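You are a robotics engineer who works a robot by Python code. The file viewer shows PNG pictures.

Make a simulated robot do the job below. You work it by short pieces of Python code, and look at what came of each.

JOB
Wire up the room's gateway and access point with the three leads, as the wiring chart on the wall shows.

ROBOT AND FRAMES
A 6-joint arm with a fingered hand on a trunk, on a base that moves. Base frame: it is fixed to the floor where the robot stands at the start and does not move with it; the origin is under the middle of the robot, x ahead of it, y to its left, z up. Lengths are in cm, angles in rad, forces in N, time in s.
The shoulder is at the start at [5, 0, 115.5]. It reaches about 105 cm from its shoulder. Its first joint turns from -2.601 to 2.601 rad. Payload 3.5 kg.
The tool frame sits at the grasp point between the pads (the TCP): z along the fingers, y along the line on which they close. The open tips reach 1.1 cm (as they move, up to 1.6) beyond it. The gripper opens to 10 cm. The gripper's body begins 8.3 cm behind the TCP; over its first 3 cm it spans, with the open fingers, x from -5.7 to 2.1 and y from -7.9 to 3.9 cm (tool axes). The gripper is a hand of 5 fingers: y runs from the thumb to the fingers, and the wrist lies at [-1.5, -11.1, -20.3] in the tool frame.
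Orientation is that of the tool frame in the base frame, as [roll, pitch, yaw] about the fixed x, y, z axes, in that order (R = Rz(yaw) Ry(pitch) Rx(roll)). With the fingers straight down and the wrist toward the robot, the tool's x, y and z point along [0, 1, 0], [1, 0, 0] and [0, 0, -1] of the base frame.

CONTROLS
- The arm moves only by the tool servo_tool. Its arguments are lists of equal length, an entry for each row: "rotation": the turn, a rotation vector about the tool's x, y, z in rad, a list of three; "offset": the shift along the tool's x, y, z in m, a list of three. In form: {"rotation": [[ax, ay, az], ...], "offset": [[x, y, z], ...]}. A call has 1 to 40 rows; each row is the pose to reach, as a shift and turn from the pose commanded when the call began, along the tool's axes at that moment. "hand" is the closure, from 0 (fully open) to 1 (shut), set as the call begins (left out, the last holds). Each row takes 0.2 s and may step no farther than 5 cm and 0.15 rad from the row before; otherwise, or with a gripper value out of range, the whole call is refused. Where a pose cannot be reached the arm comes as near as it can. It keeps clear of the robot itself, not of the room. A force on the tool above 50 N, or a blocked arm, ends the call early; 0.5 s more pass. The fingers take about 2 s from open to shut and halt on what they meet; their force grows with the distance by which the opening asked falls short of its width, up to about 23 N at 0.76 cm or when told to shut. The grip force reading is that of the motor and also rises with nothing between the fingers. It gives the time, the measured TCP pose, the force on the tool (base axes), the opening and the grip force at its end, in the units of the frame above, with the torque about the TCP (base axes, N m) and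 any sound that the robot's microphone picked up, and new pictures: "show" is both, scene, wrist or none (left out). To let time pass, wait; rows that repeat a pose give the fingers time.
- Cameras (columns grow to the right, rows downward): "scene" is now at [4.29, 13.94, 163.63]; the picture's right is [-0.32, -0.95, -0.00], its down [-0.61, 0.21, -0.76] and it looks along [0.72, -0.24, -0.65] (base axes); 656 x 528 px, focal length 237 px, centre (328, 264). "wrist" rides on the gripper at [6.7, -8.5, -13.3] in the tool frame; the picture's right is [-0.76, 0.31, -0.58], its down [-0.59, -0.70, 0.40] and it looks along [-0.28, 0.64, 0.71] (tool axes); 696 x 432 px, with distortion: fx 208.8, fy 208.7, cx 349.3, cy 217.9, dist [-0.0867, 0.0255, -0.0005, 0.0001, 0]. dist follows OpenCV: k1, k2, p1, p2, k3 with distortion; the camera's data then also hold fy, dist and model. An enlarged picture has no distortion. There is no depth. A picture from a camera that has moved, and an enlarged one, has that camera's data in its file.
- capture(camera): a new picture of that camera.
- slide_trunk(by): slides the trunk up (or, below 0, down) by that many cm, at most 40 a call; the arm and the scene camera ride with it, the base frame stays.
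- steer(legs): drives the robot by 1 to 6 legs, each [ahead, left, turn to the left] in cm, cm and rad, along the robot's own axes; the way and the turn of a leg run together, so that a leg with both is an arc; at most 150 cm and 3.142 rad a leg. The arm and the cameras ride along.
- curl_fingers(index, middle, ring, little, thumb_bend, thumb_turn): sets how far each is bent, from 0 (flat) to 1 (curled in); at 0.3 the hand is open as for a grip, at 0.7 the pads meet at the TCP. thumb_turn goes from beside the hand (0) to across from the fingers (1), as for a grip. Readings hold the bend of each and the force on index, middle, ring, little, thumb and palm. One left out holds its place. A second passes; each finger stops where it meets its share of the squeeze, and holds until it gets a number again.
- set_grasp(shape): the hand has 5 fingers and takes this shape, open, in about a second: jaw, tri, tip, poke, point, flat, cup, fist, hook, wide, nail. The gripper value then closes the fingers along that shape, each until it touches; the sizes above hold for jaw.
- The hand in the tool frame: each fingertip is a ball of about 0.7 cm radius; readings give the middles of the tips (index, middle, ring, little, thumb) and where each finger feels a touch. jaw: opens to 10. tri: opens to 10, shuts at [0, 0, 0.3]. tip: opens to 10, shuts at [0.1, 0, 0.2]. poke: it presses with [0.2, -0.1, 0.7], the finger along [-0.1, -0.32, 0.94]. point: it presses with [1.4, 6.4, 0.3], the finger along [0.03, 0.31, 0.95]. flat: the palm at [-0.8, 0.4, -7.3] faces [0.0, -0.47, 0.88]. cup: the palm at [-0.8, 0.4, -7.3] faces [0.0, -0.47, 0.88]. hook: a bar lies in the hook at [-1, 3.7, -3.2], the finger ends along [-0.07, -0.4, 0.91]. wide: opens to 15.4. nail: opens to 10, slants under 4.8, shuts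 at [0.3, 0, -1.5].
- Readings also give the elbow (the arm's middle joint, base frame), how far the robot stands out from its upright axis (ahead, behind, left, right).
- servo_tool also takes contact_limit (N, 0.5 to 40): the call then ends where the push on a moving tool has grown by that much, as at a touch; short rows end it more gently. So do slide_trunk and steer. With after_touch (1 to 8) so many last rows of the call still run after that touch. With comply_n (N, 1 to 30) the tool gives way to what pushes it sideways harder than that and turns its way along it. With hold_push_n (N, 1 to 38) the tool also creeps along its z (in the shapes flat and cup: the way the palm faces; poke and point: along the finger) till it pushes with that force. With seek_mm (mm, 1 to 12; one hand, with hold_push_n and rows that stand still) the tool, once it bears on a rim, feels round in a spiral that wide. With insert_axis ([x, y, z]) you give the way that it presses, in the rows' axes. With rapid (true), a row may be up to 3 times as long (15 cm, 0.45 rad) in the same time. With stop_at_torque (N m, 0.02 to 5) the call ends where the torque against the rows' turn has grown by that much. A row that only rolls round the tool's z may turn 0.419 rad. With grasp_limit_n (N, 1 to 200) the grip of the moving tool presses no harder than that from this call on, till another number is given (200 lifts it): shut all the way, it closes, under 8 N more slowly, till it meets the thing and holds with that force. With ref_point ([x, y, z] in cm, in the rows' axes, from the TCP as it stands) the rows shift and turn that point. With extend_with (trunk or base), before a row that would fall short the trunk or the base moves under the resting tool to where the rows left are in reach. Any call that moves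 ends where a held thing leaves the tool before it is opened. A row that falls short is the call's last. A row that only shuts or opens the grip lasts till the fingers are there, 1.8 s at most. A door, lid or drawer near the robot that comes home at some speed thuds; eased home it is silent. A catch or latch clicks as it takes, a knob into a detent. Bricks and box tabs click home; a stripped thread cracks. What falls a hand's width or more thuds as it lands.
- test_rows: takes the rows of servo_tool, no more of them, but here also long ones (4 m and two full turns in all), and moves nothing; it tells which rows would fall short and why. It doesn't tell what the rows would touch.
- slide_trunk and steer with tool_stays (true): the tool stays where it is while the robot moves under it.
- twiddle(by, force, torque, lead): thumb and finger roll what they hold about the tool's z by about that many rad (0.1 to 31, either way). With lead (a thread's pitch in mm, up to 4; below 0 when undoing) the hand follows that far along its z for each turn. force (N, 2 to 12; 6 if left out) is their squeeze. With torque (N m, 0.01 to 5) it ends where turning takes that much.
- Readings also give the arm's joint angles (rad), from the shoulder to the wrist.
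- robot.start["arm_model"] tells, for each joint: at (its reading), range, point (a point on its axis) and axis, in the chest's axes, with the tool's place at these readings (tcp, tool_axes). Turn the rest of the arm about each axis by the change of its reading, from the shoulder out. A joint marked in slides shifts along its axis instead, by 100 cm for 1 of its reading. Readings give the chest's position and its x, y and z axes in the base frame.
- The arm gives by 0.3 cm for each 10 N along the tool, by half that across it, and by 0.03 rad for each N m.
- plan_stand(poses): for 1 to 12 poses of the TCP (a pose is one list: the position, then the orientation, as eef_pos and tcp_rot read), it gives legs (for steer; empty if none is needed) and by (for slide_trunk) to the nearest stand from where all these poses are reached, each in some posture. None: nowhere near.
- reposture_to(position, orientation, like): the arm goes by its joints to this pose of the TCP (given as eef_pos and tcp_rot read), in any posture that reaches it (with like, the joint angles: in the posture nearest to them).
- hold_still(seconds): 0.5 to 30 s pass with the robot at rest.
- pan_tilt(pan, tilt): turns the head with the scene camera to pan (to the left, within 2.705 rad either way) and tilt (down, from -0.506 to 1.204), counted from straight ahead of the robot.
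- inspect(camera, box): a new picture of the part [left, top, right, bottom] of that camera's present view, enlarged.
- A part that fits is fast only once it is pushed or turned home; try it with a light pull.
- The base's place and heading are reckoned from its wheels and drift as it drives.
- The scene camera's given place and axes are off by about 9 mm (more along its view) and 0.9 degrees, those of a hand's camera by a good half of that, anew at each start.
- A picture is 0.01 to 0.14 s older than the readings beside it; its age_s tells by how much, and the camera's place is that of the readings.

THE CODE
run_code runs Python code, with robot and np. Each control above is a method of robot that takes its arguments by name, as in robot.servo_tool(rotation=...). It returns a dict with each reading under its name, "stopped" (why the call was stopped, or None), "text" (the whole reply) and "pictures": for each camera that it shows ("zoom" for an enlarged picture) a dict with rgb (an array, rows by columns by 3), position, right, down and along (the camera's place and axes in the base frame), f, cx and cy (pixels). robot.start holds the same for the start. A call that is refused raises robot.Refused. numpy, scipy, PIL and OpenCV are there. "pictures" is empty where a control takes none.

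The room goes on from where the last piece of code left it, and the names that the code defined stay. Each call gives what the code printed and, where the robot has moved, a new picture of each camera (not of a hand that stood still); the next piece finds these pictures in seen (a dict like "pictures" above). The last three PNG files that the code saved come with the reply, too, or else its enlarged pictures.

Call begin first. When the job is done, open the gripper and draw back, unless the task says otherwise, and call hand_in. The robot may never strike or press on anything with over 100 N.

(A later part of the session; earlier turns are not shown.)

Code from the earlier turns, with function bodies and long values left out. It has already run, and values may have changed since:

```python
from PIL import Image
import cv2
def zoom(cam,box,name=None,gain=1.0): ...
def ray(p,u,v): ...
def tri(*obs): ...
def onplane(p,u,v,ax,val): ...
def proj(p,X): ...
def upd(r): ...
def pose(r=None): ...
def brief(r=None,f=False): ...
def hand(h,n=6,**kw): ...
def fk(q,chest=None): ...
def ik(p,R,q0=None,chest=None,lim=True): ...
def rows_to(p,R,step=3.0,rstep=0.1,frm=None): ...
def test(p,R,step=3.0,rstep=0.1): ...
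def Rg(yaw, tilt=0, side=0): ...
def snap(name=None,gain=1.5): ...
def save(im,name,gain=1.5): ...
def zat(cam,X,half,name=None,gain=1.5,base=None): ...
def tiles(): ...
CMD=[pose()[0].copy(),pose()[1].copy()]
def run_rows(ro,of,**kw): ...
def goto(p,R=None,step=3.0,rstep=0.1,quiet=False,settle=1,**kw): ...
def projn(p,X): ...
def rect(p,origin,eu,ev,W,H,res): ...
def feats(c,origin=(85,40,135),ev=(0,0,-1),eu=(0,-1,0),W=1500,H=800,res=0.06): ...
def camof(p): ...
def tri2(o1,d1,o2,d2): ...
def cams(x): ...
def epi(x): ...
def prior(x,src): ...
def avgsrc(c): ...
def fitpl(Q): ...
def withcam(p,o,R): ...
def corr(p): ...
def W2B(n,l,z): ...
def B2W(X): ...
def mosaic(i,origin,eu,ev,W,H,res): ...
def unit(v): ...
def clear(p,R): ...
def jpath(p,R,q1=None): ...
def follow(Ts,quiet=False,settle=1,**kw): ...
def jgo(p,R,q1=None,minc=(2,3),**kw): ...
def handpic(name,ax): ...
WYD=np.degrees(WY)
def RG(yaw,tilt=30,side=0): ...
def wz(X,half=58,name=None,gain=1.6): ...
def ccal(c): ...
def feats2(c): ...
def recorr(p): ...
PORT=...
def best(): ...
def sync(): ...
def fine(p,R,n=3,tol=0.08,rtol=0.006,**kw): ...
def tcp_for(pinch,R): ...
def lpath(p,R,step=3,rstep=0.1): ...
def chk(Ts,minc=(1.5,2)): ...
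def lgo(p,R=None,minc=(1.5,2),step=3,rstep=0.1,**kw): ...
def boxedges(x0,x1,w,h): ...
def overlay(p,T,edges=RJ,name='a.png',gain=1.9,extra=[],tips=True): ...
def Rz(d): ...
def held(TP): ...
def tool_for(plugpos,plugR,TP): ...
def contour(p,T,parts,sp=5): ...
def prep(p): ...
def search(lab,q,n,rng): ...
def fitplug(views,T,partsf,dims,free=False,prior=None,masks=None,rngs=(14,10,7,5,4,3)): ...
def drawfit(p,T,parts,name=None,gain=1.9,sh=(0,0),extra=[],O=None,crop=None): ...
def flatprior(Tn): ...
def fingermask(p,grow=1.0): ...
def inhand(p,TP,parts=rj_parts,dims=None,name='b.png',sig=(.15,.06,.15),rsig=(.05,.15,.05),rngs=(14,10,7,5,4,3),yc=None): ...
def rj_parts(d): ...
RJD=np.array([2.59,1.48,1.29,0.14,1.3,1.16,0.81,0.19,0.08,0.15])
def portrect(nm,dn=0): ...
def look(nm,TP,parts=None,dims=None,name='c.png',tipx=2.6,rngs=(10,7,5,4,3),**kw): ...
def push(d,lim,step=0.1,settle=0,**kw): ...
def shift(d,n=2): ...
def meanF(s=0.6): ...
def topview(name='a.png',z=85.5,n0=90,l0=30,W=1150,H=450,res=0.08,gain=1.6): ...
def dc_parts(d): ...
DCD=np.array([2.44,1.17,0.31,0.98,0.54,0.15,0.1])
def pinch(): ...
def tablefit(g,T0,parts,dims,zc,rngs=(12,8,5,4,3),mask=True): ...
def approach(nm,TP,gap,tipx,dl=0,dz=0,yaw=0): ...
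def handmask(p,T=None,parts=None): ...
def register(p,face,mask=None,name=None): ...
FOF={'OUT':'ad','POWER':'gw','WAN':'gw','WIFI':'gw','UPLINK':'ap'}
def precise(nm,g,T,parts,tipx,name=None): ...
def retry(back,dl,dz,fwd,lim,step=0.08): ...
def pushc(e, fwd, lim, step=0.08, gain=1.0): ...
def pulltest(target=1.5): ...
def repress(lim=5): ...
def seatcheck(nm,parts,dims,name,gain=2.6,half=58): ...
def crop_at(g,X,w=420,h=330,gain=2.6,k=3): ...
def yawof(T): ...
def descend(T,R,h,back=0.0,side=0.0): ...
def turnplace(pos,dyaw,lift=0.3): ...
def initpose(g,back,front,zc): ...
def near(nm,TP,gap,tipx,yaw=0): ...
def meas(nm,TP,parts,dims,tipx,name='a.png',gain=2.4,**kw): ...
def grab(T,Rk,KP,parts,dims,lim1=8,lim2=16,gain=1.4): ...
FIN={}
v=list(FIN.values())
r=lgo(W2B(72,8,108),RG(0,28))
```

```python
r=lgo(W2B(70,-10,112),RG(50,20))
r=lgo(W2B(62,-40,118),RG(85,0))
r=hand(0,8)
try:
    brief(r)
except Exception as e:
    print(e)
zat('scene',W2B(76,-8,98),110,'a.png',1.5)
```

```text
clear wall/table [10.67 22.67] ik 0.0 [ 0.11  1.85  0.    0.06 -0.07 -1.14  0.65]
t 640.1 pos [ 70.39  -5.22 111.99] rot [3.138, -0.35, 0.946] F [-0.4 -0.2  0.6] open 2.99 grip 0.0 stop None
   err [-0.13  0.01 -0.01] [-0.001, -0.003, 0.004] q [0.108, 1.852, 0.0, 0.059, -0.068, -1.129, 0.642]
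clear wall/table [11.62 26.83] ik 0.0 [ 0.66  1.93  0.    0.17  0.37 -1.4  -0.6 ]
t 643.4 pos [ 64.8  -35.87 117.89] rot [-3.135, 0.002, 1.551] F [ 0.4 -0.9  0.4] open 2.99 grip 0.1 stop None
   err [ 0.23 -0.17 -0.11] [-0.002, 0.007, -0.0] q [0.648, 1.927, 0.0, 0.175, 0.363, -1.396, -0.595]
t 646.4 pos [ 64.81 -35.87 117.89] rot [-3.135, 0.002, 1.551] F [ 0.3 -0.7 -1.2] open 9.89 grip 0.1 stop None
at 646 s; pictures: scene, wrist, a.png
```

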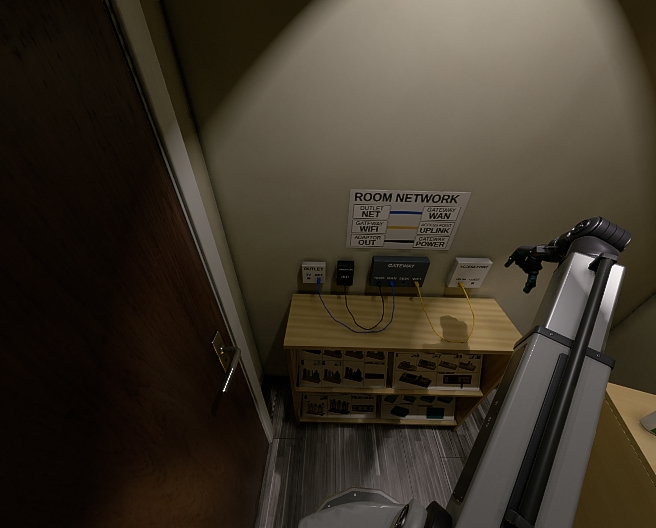

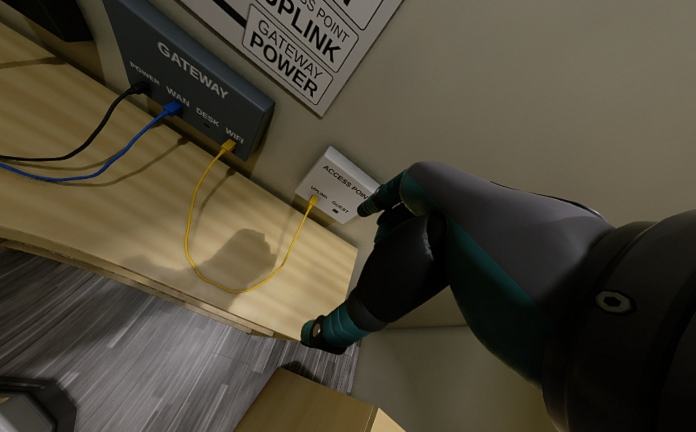

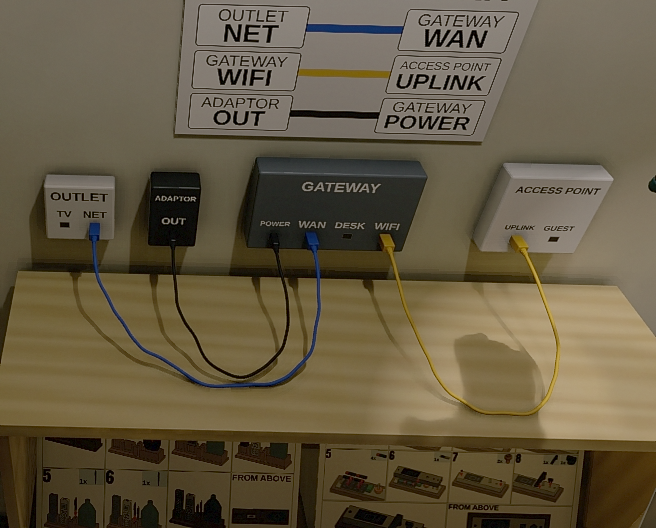

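Request:
hand_in()

```text
Handed in.
```

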